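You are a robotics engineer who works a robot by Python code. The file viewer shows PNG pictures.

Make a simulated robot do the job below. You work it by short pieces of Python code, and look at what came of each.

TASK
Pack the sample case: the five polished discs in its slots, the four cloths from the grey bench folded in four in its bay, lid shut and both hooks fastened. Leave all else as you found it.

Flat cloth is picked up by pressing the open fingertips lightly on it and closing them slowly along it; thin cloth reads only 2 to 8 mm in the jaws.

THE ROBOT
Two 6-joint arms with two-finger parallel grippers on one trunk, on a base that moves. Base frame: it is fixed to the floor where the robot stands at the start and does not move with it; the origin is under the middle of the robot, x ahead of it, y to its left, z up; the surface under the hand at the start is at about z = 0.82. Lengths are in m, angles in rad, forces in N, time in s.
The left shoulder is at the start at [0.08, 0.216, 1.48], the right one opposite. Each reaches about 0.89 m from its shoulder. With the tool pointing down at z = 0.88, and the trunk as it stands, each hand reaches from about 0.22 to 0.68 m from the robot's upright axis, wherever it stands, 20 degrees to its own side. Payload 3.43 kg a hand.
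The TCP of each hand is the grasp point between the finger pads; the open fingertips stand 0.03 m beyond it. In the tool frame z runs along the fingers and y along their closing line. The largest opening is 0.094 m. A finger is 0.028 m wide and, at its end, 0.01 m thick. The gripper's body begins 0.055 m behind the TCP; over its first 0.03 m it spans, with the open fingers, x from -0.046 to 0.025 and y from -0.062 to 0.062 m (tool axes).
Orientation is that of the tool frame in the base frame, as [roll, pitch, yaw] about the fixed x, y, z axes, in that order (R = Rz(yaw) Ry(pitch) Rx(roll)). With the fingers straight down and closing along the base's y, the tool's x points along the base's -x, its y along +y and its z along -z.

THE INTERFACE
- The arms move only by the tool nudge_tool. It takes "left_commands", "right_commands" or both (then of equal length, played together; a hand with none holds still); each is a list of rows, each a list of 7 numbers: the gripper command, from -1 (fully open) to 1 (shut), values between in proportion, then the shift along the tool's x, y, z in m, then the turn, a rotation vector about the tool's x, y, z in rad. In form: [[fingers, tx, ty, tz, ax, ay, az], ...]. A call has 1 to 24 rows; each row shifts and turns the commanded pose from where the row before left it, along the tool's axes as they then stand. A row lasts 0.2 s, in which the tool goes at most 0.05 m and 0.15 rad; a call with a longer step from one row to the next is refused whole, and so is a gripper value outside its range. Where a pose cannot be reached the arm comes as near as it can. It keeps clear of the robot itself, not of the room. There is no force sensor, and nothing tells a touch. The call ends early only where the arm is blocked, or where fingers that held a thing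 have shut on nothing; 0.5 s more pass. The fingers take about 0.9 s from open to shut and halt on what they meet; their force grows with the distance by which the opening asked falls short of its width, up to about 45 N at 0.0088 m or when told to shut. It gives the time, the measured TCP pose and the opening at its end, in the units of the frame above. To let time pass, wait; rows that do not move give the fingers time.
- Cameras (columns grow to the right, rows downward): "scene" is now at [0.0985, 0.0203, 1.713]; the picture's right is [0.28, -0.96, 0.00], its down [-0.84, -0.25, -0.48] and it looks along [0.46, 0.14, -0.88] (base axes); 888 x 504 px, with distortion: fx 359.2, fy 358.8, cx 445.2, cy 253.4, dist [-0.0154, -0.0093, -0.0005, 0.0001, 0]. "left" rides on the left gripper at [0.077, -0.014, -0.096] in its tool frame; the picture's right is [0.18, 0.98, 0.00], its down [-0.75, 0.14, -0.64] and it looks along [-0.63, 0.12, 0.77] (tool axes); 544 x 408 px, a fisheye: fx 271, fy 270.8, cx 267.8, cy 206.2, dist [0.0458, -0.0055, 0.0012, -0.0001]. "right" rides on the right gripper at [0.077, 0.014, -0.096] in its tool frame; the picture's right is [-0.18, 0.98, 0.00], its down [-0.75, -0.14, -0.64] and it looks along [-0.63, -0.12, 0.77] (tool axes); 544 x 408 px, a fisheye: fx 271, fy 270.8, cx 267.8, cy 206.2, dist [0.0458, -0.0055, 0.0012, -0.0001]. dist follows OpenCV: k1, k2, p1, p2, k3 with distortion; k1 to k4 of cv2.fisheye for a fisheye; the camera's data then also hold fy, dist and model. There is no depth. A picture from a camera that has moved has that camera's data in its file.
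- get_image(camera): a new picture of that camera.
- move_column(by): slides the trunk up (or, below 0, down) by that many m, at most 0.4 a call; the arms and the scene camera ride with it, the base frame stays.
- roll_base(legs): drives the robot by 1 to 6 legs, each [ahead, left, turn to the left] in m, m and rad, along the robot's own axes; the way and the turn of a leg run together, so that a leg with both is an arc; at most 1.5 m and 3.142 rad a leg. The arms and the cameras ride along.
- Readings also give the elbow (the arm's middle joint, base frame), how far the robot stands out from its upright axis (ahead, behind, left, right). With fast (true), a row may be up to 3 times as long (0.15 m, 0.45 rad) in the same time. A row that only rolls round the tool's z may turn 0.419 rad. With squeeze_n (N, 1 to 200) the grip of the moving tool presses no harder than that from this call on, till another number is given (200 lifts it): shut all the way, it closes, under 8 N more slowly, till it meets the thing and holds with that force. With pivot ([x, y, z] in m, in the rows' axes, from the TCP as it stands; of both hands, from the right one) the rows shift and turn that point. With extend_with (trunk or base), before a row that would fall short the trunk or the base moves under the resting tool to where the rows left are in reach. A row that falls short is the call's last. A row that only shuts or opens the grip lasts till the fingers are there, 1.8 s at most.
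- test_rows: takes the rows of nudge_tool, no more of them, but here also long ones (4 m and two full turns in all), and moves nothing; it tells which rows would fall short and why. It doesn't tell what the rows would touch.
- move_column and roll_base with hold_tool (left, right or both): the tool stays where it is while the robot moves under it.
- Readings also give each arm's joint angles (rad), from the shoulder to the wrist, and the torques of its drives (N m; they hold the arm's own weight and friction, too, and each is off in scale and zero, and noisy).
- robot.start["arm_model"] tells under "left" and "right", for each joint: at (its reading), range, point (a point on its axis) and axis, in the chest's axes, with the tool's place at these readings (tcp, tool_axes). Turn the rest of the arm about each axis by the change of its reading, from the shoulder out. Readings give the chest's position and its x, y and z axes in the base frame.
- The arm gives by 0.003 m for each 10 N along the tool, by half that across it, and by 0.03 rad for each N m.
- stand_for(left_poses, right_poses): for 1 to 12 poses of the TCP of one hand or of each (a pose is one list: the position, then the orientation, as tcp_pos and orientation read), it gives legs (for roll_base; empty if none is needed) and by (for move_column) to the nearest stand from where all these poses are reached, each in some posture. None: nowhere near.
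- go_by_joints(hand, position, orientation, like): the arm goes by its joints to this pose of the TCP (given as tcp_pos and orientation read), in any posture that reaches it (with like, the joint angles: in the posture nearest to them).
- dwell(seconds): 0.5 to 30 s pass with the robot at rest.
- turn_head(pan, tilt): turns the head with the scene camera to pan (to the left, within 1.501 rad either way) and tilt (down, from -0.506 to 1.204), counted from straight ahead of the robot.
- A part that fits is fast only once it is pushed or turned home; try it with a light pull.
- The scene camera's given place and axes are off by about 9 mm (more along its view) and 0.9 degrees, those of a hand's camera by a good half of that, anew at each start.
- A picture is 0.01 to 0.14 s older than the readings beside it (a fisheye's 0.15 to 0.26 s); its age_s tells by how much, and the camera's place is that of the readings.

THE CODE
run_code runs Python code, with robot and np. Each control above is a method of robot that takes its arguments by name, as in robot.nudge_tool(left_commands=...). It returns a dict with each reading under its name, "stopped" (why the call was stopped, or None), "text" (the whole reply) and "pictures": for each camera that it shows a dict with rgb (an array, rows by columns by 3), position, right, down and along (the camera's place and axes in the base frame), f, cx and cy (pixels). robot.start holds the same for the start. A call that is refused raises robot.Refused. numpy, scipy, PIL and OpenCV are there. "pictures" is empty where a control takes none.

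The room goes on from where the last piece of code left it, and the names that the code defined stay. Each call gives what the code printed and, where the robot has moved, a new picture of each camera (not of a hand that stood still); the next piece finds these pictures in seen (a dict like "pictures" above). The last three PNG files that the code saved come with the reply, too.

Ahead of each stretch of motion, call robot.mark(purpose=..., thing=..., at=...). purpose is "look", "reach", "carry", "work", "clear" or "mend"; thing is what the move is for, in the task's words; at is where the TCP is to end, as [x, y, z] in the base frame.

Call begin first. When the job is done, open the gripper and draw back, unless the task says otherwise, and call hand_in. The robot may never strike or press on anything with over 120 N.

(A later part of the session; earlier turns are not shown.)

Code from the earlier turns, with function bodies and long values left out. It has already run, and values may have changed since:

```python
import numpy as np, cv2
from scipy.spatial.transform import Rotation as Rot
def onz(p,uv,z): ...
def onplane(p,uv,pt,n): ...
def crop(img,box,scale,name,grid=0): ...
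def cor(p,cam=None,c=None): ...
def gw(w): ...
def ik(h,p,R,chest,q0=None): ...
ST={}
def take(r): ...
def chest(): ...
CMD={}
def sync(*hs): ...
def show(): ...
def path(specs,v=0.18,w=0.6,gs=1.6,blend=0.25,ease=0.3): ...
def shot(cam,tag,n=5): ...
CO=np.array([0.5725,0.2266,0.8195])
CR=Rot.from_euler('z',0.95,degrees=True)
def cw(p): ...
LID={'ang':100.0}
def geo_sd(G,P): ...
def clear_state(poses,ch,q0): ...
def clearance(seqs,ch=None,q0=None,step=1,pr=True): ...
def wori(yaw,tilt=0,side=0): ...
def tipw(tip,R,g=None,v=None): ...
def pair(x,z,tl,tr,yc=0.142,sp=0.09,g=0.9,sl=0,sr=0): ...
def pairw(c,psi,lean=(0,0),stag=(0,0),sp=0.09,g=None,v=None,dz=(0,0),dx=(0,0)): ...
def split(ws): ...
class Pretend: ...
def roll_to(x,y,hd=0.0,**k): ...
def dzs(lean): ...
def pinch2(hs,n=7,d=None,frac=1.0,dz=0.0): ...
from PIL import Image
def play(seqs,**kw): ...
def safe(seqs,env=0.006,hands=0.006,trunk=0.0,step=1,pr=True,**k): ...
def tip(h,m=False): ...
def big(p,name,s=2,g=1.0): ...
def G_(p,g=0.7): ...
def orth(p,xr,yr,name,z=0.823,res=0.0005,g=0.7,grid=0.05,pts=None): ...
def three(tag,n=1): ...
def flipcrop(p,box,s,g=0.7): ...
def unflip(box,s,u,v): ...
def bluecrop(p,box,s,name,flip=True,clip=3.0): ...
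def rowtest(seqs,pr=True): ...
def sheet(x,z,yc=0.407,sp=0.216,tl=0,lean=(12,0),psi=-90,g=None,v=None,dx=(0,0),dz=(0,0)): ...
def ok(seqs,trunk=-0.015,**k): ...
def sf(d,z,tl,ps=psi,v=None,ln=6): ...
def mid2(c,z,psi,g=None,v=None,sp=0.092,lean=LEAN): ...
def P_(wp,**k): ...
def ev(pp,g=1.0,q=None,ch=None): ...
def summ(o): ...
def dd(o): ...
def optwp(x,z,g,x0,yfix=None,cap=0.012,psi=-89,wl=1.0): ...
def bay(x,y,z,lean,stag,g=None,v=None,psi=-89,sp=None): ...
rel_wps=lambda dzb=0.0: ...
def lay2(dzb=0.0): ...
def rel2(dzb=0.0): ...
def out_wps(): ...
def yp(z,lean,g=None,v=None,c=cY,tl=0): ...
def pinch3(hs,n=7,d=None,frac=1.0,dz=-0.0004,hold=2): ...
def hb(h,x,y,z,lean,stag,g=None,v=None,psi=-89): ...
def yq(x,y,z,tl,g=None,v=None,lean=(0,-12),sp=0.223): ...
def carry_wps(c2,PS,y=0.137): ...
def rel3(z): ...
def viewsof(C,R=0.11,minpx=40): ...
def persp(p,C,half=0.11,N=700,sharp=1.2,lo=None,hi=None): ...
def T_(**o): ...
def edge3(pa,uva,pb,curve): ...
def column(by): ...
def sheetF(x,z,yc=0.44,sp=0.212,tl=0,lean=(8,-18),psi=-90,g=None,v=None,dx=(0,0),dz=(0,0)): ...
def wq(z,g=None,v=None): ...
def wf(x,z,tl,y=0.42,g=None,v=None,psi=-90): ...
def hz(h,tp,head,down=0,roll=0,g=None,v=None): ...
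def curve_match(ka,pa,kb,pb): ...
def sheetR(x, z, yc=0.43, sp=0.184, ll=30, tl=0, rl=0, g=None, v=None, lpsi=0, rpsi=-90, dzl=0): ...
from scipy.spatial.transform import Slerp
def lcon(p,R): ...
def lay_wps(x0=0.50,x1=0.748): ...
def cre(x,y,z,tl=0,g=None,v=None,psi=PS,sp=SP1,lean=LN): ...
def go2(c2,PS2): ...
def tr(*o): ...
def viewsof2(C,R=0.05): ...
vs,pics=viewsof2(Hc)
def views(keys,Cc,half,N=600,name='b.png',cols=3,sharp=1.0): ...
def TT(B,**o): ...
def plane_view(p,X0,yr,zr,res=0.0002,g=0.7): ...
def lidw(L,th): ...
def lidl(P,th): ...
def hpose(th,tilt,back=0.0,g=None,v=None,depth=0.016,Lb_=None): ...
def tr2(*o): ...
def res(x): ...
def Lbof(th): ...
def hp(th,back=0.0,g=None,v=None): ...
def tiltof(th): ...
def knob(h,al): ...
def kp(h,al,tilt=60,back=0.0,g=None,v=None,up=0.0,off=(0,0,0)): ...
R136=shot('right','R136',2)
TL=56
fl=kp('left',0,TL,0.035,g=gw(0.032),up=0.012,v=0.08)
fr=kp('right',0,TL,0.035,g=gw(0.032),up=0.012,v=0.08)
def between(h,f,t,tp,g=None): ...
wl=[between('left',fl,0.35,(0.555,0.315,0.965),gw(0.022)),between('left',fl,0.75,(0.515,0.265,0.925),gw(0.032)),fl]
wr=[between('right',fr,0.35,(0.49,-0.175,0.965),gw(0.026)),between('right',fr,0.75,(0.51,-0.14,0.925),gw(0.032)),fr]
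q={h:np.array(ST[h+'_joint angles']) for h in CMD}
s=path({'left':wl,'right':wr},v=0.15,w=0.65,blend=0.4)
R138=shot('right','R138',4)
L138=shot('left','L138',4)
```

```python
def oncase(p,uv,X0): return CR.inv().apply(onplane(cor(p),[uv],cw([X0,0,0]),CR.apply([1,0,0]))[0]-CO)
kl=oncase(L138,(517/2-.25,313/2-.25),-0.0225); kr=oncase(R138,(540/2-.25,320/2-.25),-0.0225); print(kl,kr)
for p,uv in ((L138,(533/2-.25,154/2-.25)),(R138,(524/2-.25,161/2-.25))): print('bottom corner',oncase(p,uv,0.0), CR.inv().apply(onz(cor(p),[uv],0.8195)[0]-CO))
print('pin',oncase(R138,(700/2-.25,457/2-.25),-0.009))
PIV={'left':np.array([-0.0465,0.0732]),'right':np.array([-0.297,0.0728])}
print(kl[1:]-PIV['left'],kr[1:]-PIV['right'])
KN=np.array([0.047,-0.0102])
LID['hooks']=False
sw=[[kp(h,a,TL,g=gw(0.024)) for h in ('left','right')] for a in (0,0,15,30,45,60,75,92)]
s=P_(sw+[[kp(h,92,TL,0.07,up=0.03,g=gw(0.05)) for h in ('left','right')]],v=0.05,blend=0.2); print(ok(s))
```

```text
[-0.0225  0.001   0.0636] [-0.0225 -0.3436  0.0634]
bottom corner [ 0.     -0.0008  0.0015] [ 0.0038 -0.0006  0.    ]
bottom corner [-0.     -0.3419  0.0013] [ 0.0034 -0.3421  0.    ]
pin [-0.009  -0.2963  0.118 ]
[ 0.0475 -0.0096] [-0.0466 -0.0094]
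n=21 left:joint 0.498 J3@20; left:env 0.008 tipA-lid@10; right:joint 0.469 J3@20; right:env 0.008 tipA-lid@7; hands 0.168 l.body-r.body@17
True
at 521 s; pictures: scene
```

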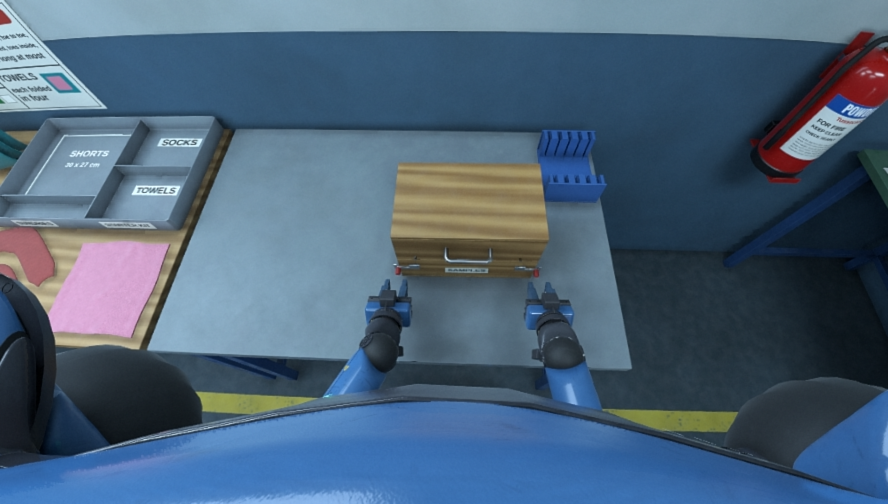

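```python
KN=np.array([0.047,-0.0095])
def kp(h,al,tilt=TL,back=0.0,g=None,v=None,up=0.0):
    y,z=knob(h,al); t=np.radians(tilt)
    P=cw(np.array([-0.0092-0.014*np.cos(t)-back,y,z+0.007-0.014*np.sin(t)+up]))
    return hb(h,*P,tilt,0,g,v,psi=0.95)
HS=('left','right')
s=P_([[kp(h,0,back=0.012,up=0.002,g=gw(0.028),v=0.06) for h in HS],[kp(h,0,g=gw(0.024),v=0.035) for h in HS]],v=0.06,blend=0.25); assert ok(s)
play(s); show()
r=play({h:[(CMD[h][0],CMD[h][1],1.0)] for h in HS},squeeze_n=10); show()
R139=shot('right','R139',2); L139=shot('left','L139',2)
Image.fromarray(np.hstack([np.array(flipcrop(L139,(160,70,360,250),4,0.6)),np.array(flipcrop(R139,(180,70,380,250),4,0.6))])).save('c.png')
```

```text
n=5 left:joint 0.692 J1@0; left:env 0.009 tipB-front@4; right:joint 0.678 J1@0; right:env 0.009 tipA-front@4; hands 0.244 l.body-r.body@3
left tcp [0.5313 0.2264 0.8956] err mm [ 0.7 -0.   0.2] rot [-0.001 -0.002 -0.   ] w 0.025 q [-0.34, -0.38, 0.0, 1.688, -0.714, -0.461, 0.867] tq [0.2, 2.56, 0.04, 7.7, -0.28, 0.66, -0.06]
right tcp [ 0.5368 -0.1183  0.8949] err mm [ 0.5 -0.3 -0.1] rot [0.001 0.001 0.   ] w 0.0238 q [-0.105, -0.387, 0.0, 1.693, -0.202, -0.339, 0.239] tq [-0.27, 2.58, 0.7, 5.57, -0.1, 0.98, 0.09]
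clock 522.4 base [0.0967, 0.0773, -0.003] chest [0.0949, 0.0751, 1.4784] stopped None
left tcp [0.5305 0.2273 0.8958] err mm [-0.1  0.9  0.4] rot [ 0.003 -0.002  0.006] w 0.0124 q [-0.344, -0.382, 0.0, 1.689, -0.728, -0.469, 0.883] tq [-1.25, 2.74, 0.1, 7.54, -0.03, 1.19, -0.02]
right tcp [ 0.536  -0.1189  0.8948] err mm [-0.3 -0.9 -0.2] rot [-0.002  0.001 -0.004] w 0.0124 q [-0.108, -0.387, 0.0, 1.693, -0.234, -0.34, 0.271] tq [-2.09, 2.42, 0.59, 5.7, 0.1, 1.1, 0.12]
clock 524.6 base [0.0967, 0.0773, -0.003] chest [0.0947, 0.0752, 1.4784] stopped None
at 525 s; pictures: scene, right, left, c.png
```

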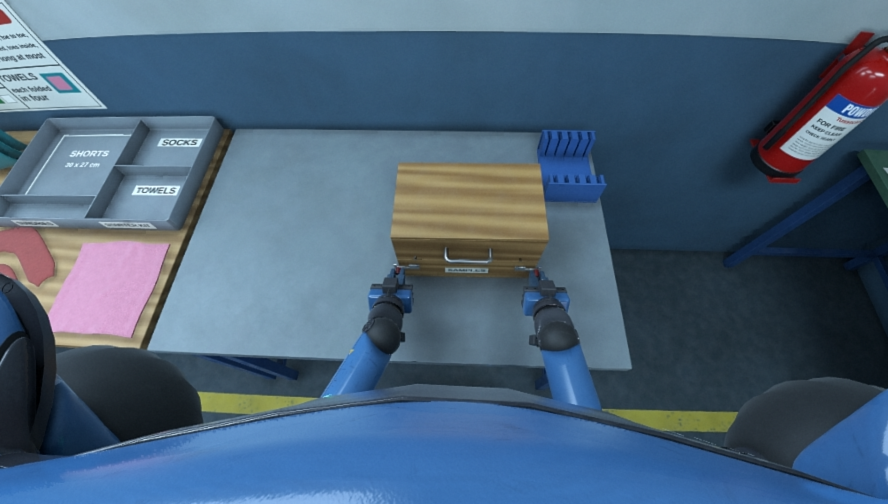

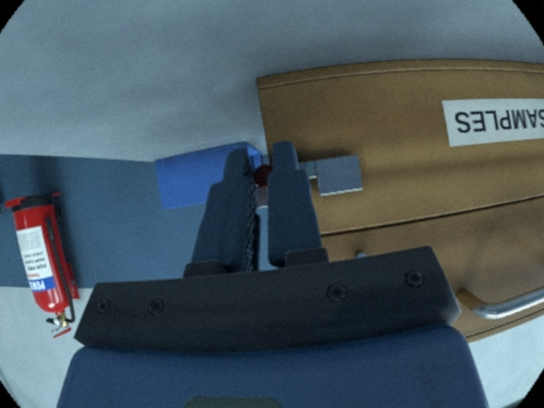

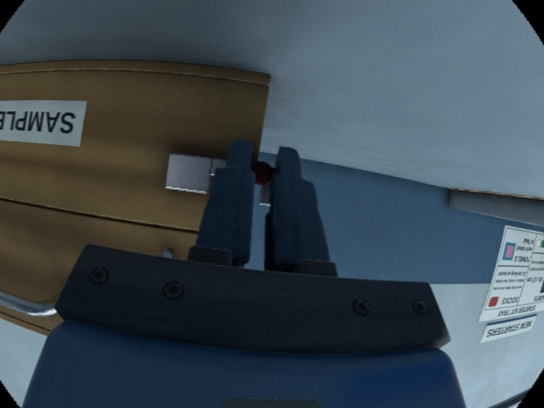

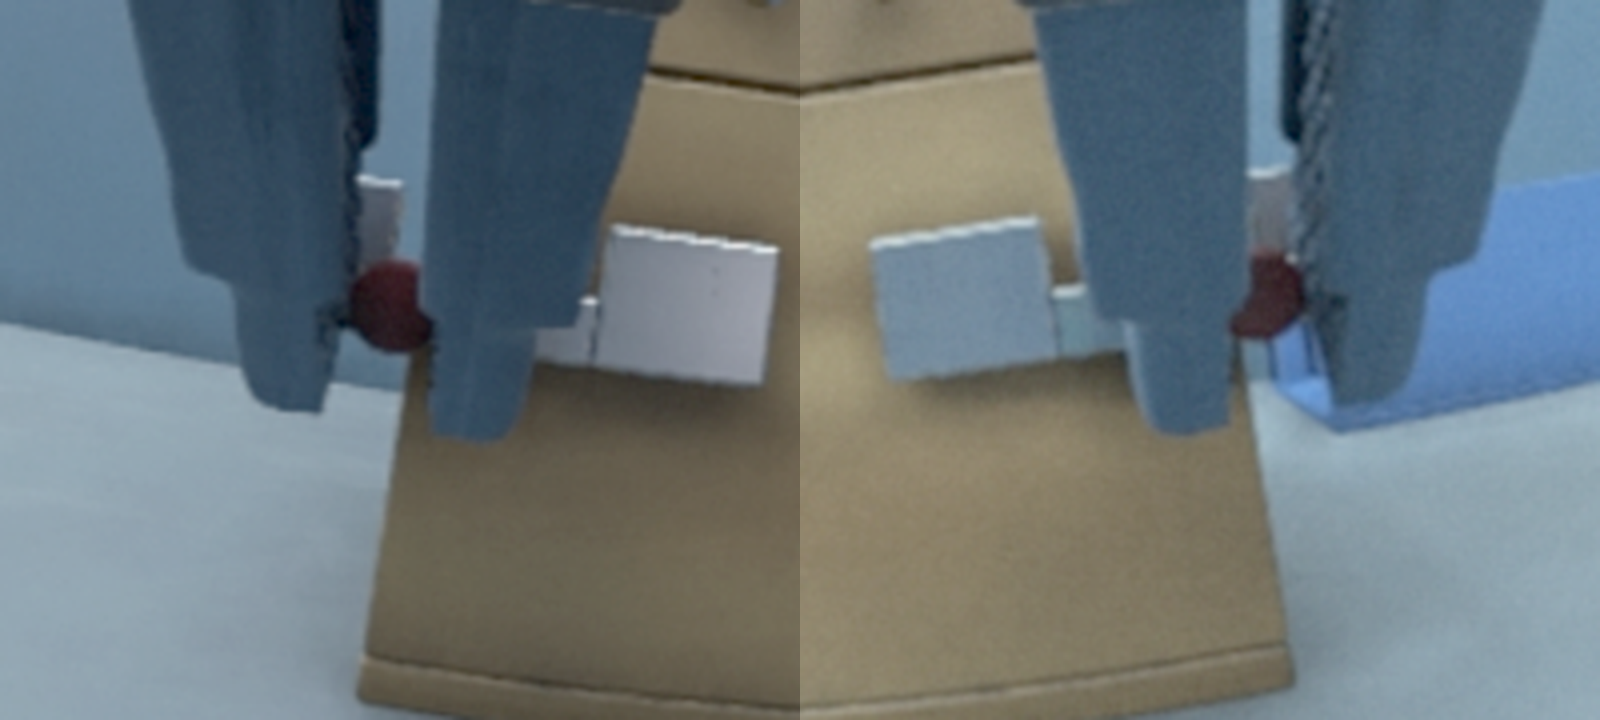

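```python
KN=np.array([0.0478,-0.0095])
s=P_([[kp(h,a,v=0.04) for h in HS] for a in np.arange(7,71,7)],v=0.04,blend=0.25); assert ok(s)
robot.mark(purpose='work',thing='hooks',at=[float(a) for a in kp('right',91)[0]])
play(s); show()
R140=shot('right','R140',2); L140=shot('left','L140',2)
Image.fromarray(np.hstack([plane_view(L140,-0.006,(-0.09,0.02),(0.05,0.15),0.00015,0.6),plane_view(R140,-0.006,(-0.363,-0.253),(0.05,0.15),0.00015,0.6)])).save('c.png')
```

```text
n=9 left:joint 0.699 J3@8; left:env 0.009 tipA-lid@7; right:joint 0.684 J3@8; right:env 0.009 tipA-lid@6; hands 0.201 l.body-r.body@8
left tcp [0.5306 0.2057 0.9481] err mm [-0.4  1.   1.6] rot [ 0.004 -0.006  0.004] w 0.0126 q [-0.443, -0.401, 0.0, 1.871, -0.67, -0.656, 0.833] tq [-1.29, 2.61, 0.13, 7.08, 0.21, 1.19, -0.04]
right tcp [ 0.5359 -0.0982  0.9476] err mm [-0.  -1.9  1.5] rot [-0.005  0.    -0.004] w 0.0126 q [-0.216, -0.422, 0.0, 1.887, -0.342, -0.522, 0.408] tq [-2.39, 1.69, 0.74, 5.9, 0.47, 0.72, 0.17]
clock 526.8 base [0.0967, 0.0773, -0.003] chest [0.0943, 0.0753, 1.4784] stopped None
at 527 s; pictures: scene, right, left, c.png
```

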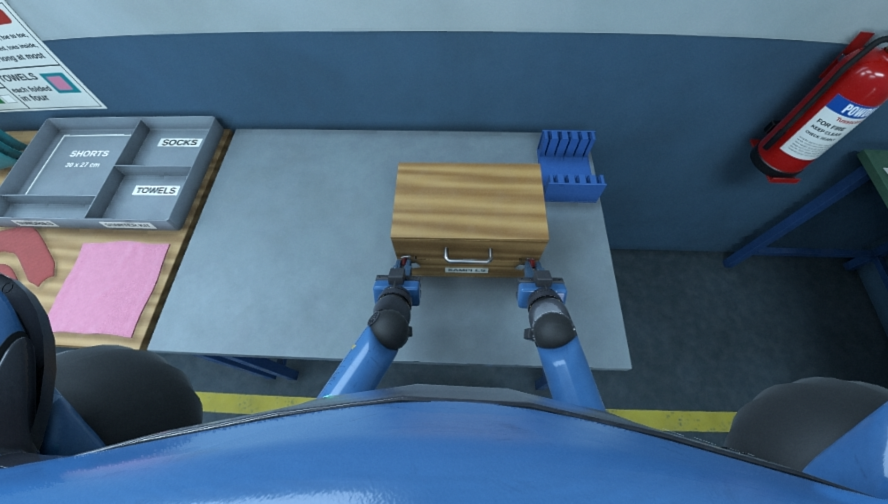

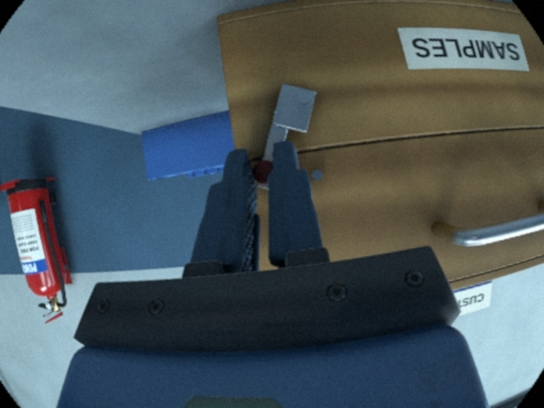

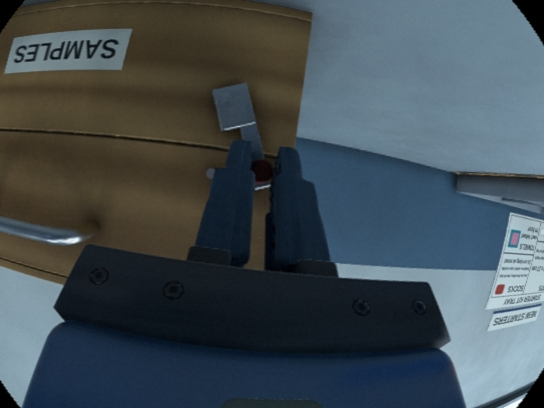

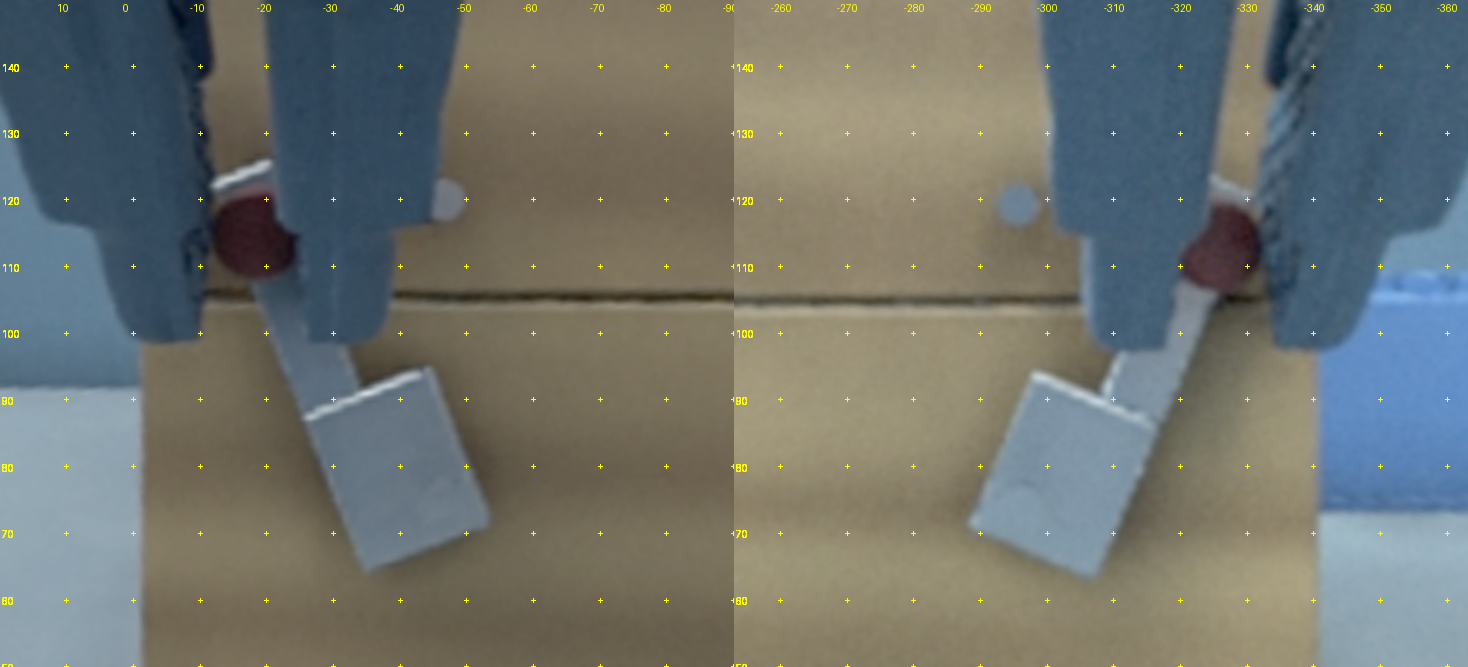

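```python
PIV={'left':np.array([-0.0465,0.0738]),'right':np.array([-0.297,0.0734])}
s=P_([[kp(h,a,v=0.022) for h in HS] for a in (76,82,88,94)],v=0.03,blend=0.2); assert ok(s)
play(s); show()
R141=shot('right','R141',3); L141=shot('left','L141',3)
Image.fromarray(np.hstack([plane_view(L141,-0.006,(-0.09,0.02),(0.05,0.15),0.00015,0.6),plane_view(R141,-0.006,(-0.363,-0.253),(0.05,0.15),0.00015,0.6)])).save('c.png')
```

```text
n=6 left:joint 0.689 J3@3; left:env 0.009 tipA-lid@1; right:joint 0.667 J3@5; right:env 0.009 tipA-lid@2; hands 0.163 l.body-r.body@5
left tcp [0.531  0.1891 0.9532] err mm [-0.3  3.5 -0.6] rot [0.007 0.    0.009] w 0.0126 q [-0.52, -0.38, 0.0, 1.878, -0.714, -0.731, 0.897] tq [-5.01, 6.41, 0.22, 9.0, 0.73, 2.81, -0.08]
right tcp [ 0.5356 -0.0807  0.9534] err mm [-0.  -3.5 -0. ] rot [-0.007  0.003 -0.011] w 0.0126 q [-0.305, -0.415, 0.0, 1.902, -0.459, -0.585, 0.555] tq [-4.9, 5.05, 0.7, 6.14, 1.05, 2.37, 0.03]
clock 528.1 base [0.0967, 0.0774, -0.003] chest [0.0949, 0.0756, 1.4784] stopped None
at 528 s; pictures: scene, right, left, c.png
```

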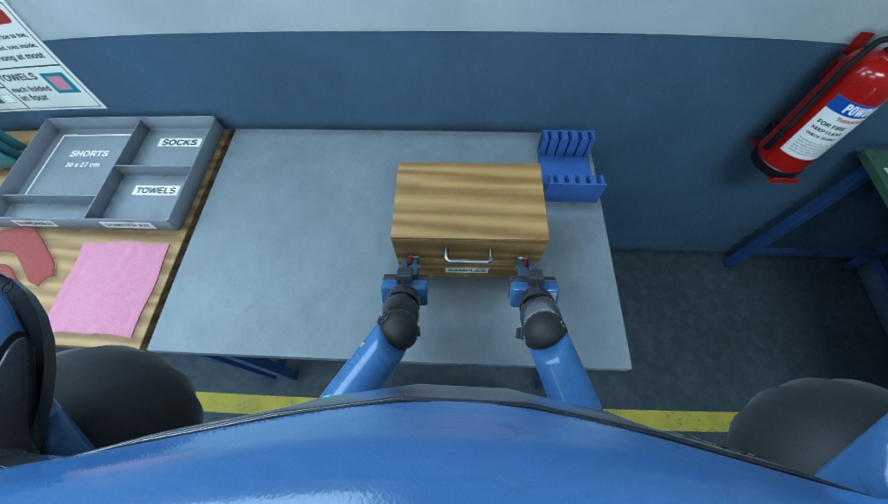

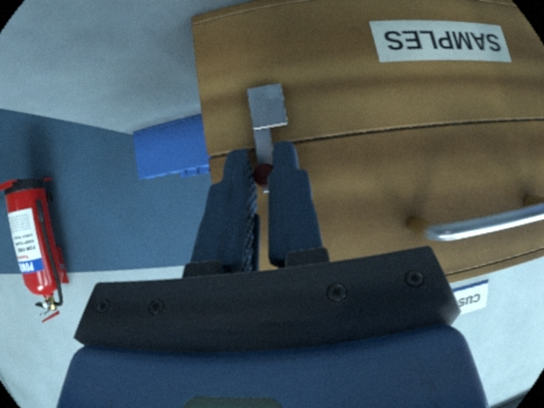

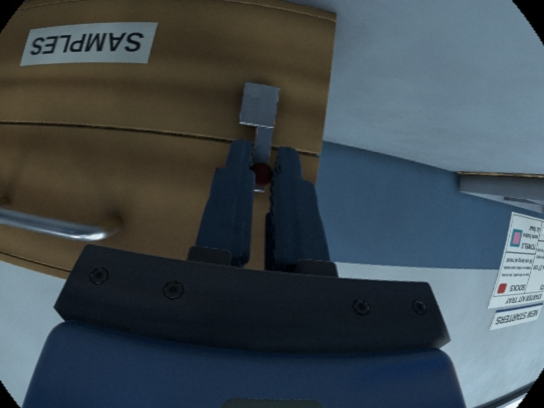

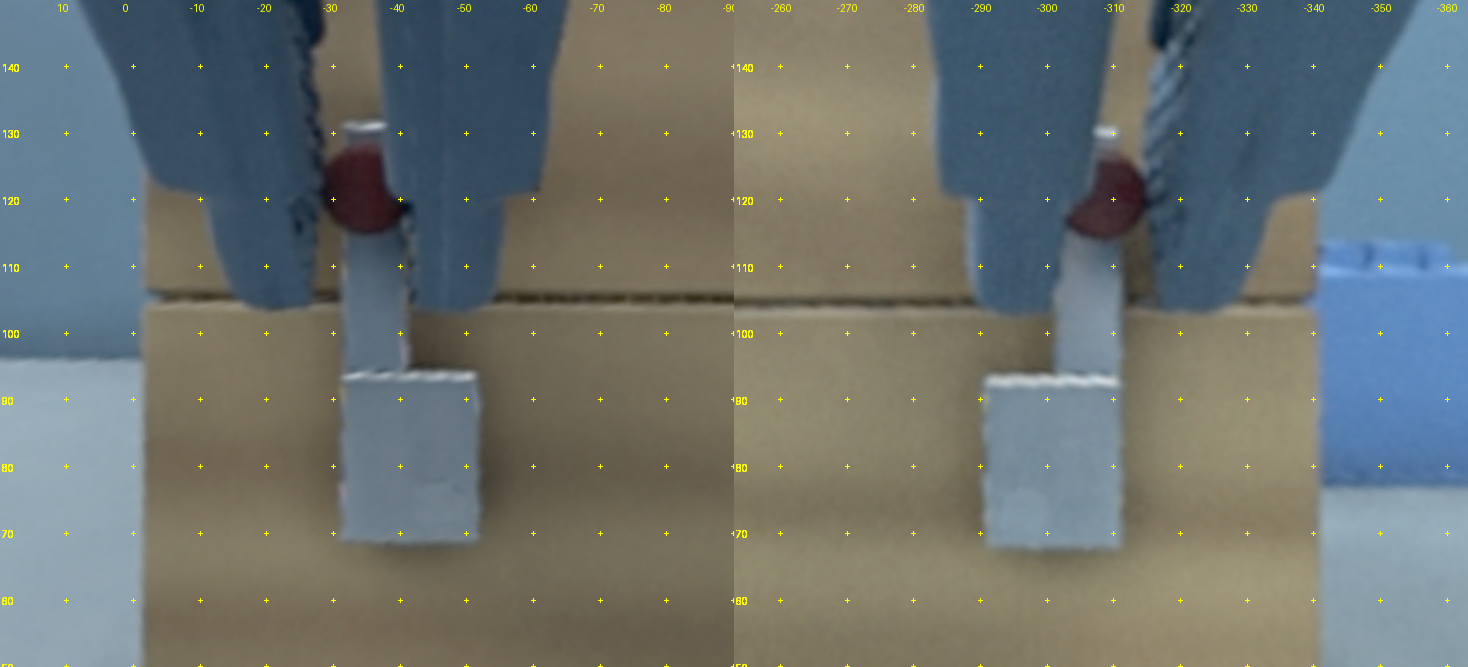

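```python
wp=[[kp(h,91,back=0.0005,g=gw(0.02),v=0.008) for h in HS],[kp(h,91,back=0.025,up=0.003,g=gw(0.026),v=0.05) for h in HS],[kp(h,91,back=0.075,up=0.02,g=gw(0.08),v=0.09) for h in HS]]
s=P_(wp,v=0.06,blend=0.2); assert ok(s)
robot.mark(purpose='clear',thing='hooks',at=[float(a) for a in wp[-1][1][0]])
play(s); show()
S142=shot('scene','S142',5); R142=shot('right','R142',5); L142=shot('left','L142',5)
Image.fromarray(np.hstack([plane_view(L142,-0.006,(-0.09,0.02),(0.05,0.15),0.00015,0.6),plane_view(R142,-0.006,(-0.363,-0.253),(0.05,0.15),0.00015,0.6)])).save('c.png')
crop(G_(S142,0.75),(370,120,630,300),5,'a.png')
```

```text
n=9 left:joint 0.523 J3@8; left:env 0.009 tipA-lid@0; right:joint 0.493 J3@8; right:env 0.009 tipA-lid@0; hands 0.155 l.finB-r.finA@8
left tcp [0.4562 0.1864 0.9741] err mm [-0.  -0.4  0.7] rot [0.001 0.    0.   ] w 0.0804 q [-0.763, -0.555, 0.0, 2.047, -0.853, -0.892, 1.134] tq [-0.12, -0.07, 0.24, 8.15, -0.74, 0.41, -0.05]
right tcp [ 0.4605 -0.0816  0.9736] err mm [-0.2 -0.6  0.6] rot [-0.001  0.    -0.   ] w 0.0804 q [-0.457, -0.621, 0.0, 2.075, -0.644, -0.625, 0.801] tq [0.34, -0.93, 0.92, 6.2, -0.48, 0.75, 0.1]
clock 530.4 base [0.0967, 0.0773, -0.003] chest [0.0946, 0.0751, 1.4784] stopped None
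at 530 s; pictures: scene, right, left, c.png, a.png
```

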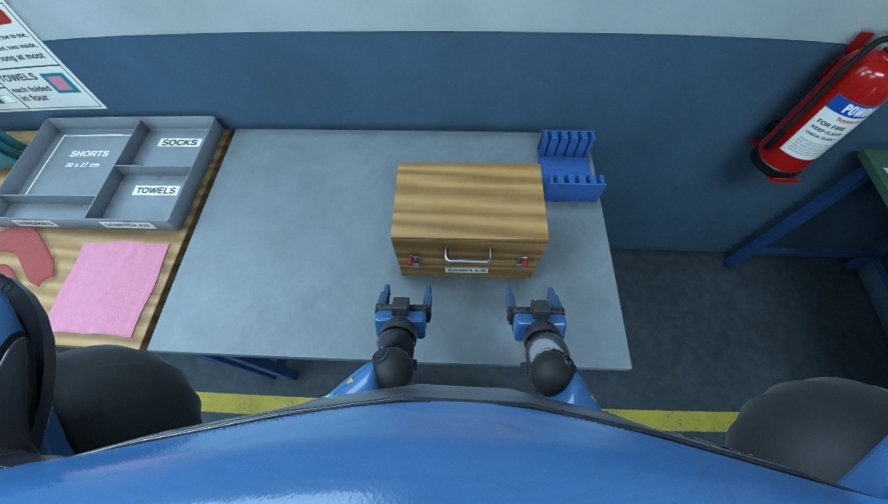

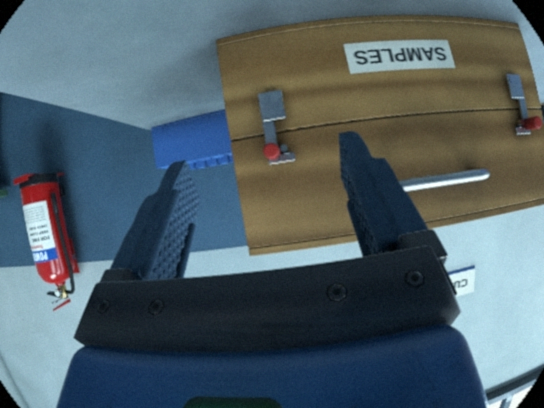

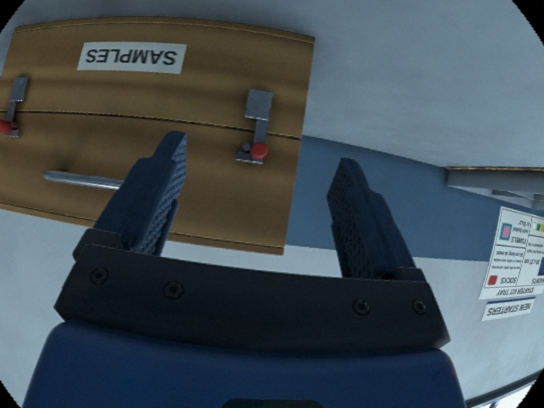

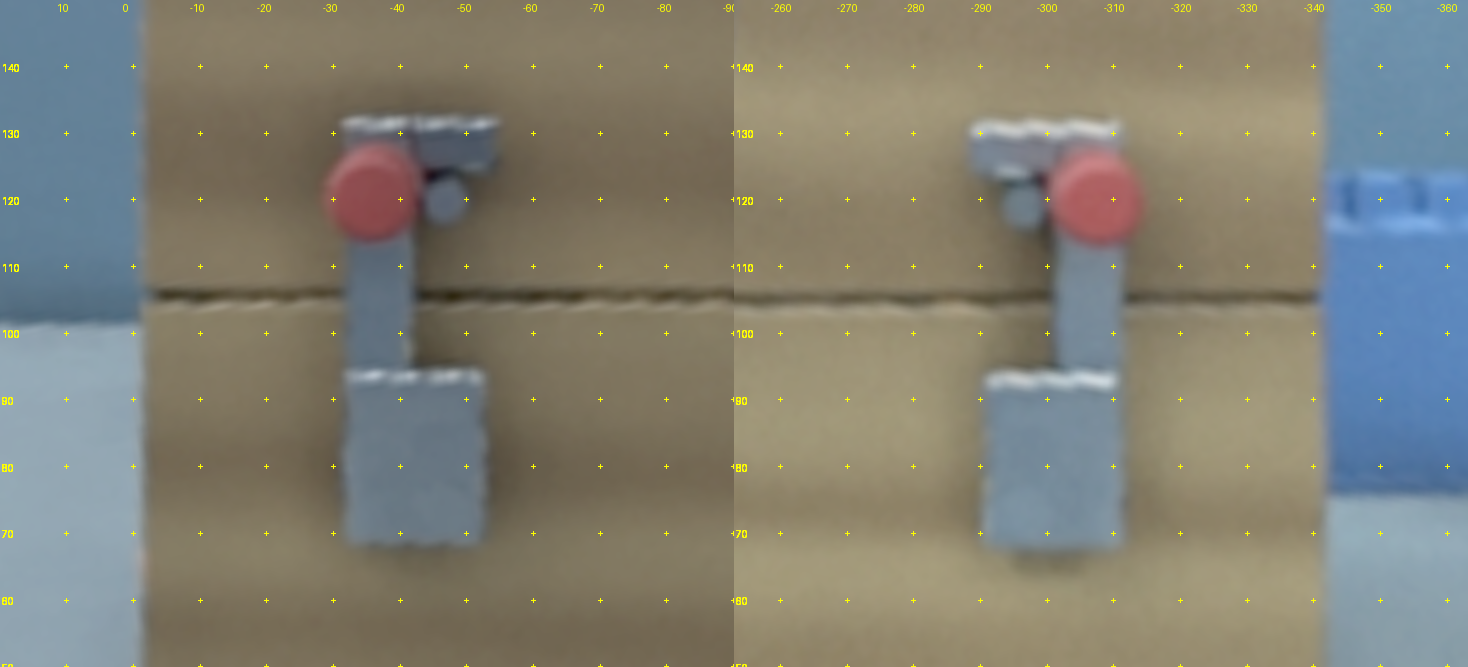

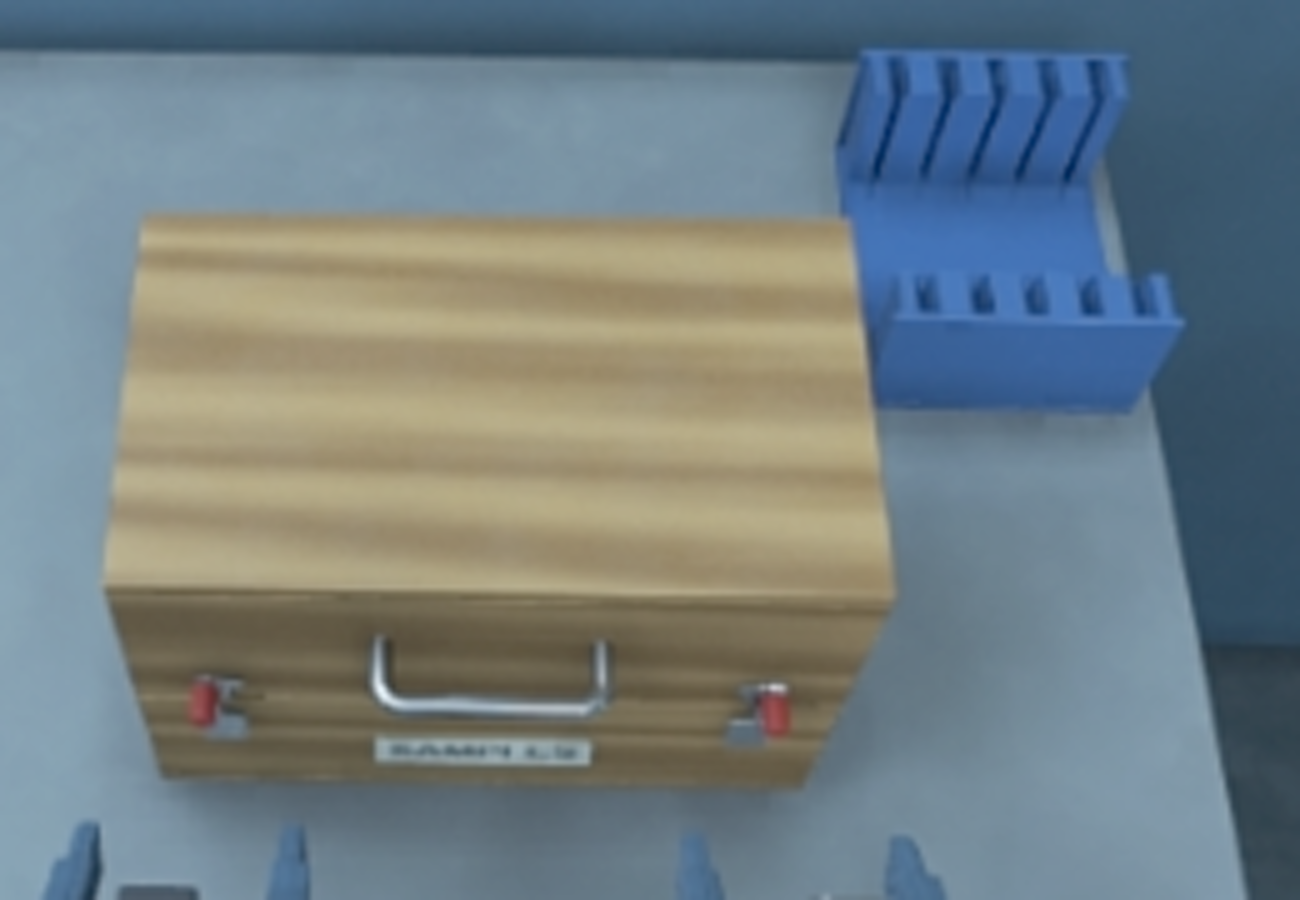

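```python
wp=[[(CMD[h][0]+[-0.03,0.055 if h=='left' else -0.055,0.05],hb(h,0,0,0,48,0,psi=0.95)[1],-1.0,0.1) for h in HS]]
s=P_(wp,v=0.1,blend=0.3); assert ok(s)
robot.mark(purpose='clear',thing='sample case',at=[float(a) for a in wp[0][1][0]])
play(s); take(robot.dwell(seconds=2)); show()
S143=shot('scene','S143',5); R143=shot('right','R143',5); L143=shot('left','L143',5)
Image.fromarray(np.hstack([plane_view(L143,-0.006,(-0.09,0.02),(0.05,0.15),0.0002,0.6),plane_view(R143,-0.006,(-0.363,-0.253),(0.05,0.15),0.0002,0.6)])).save('c.png')
a=orth(pics['S0'],(0.3,1.15),(-0.45,1.5),None,z=0.82,res=0.0015,g=0.8); b=orth(S143,(0.3,1.15),(-0.45,1.5),None,z=0.82,res=0.0015,g=0.8)
Image.fromarray(np.vstack([a,b])).save('a.png')
```

```text
n=6 left:joint 0.229 J3@5; left:env 0.062 tipB-handle@0; left:trunk 0.031 fore@5; right:joint 0.223 J3@5; right:env 0.062 tipA-handle@0; right:trunk 0.041 fore@5; hands 0.162 l.finB-r.finA@0
left tcp [0.4263 0.2412 1.0232] err mm [ 0.1 -0.6 -0.2] rot [-0.001 -0.005 -0.002] w 0.0928 q [-0.478, -0.712, 0.0, 2.335, -0.469, -0.902, 0.653] tq [0.16, -2.83, 0.2, 8.19, -0.41, 0.79, -0.07]
right tcp [ 0.4314 -0.1367  1.023 ] err mm [ 0.7 -0.7 -0. ] rot [-0.002  0.002  0.001] w 0.094 q [-0.023, -0.726, 0.0, 2.344, -0.002, -0.78, -0.002] tq [-0.31, -2.89, 1.05, 6.42, 0.03, 0.91, 0.11]
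clock 534.4 base [0.0967, 0.0773, -0.003] chest [0.0947, 0.0752, 1.4784] stopped None
at 534 s; pictures: scene, right, left, c.png, a.png
```

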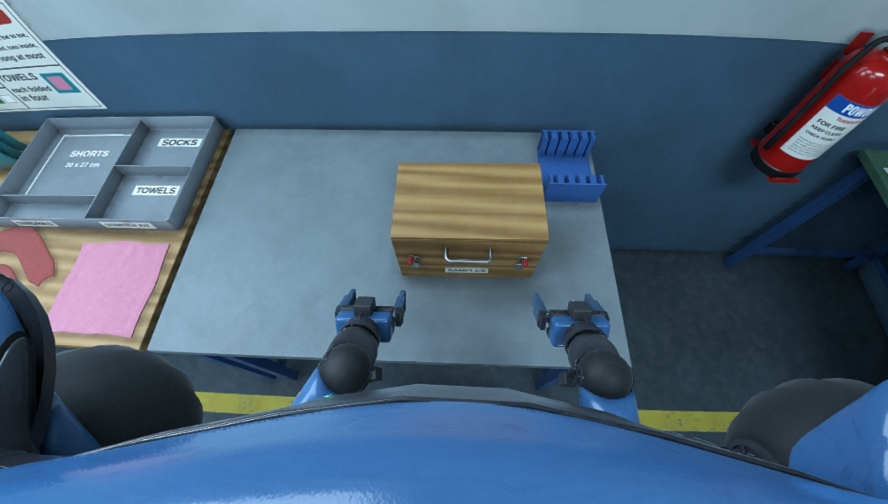

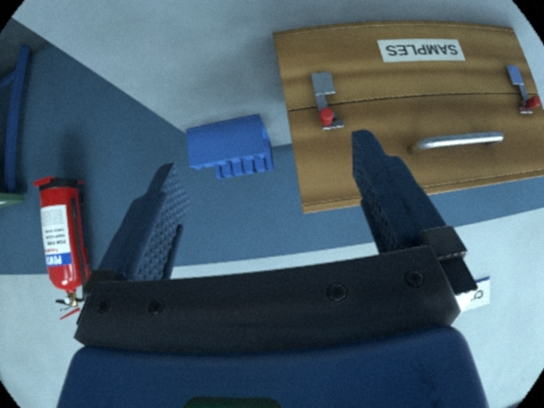

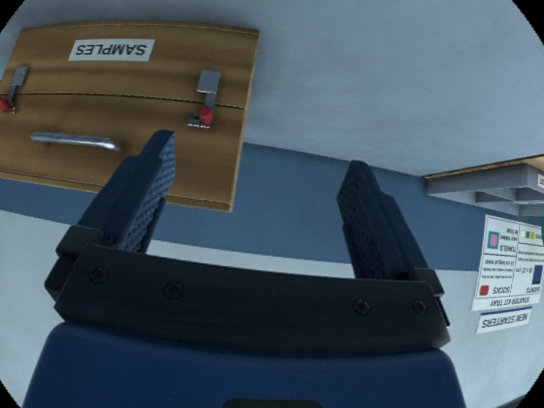

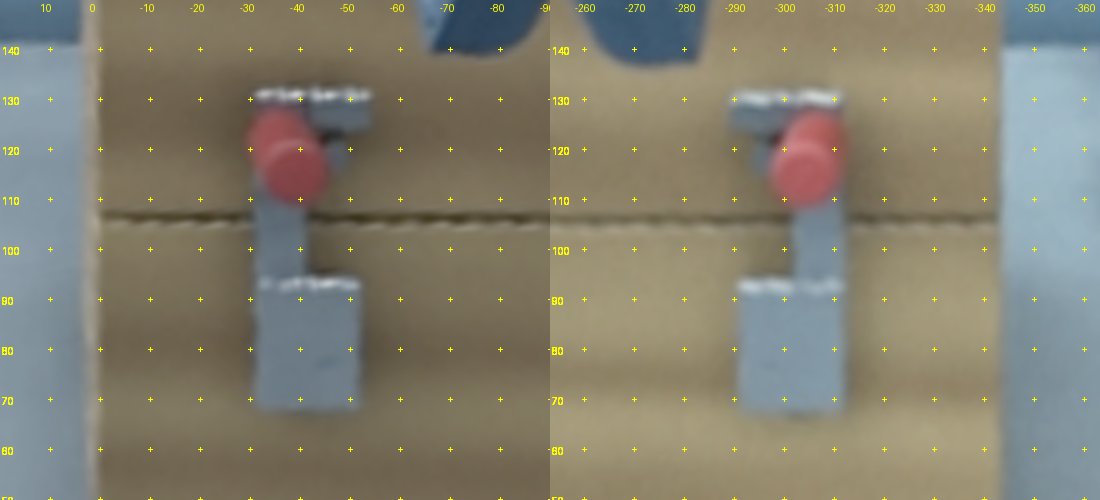

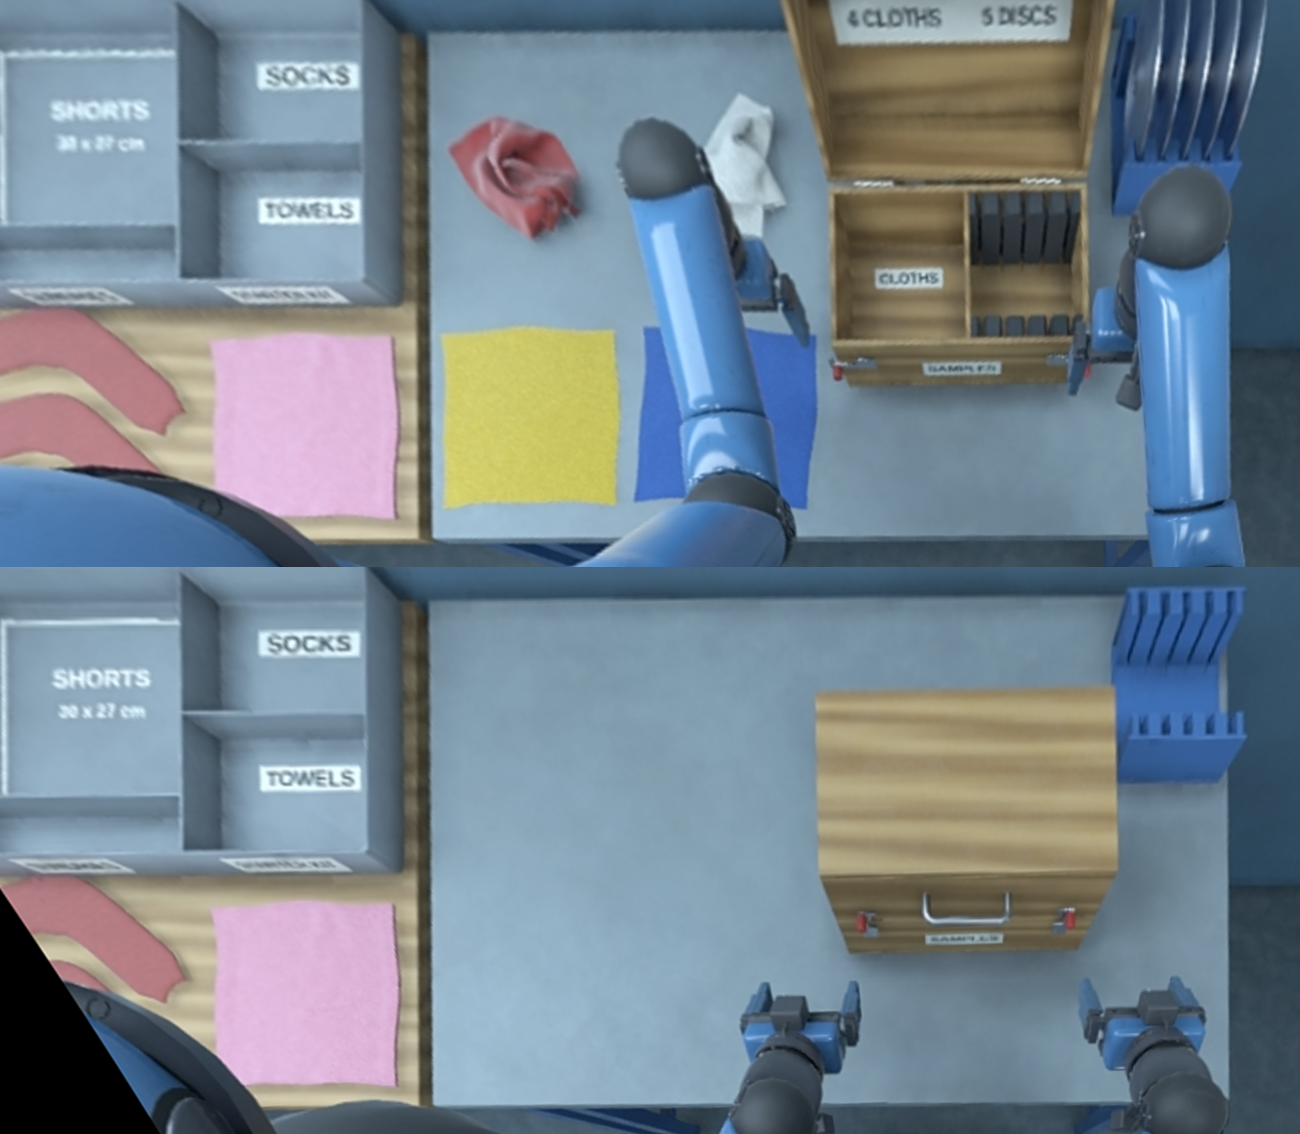

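Request:
hand_in()

```text
Handed in.
```

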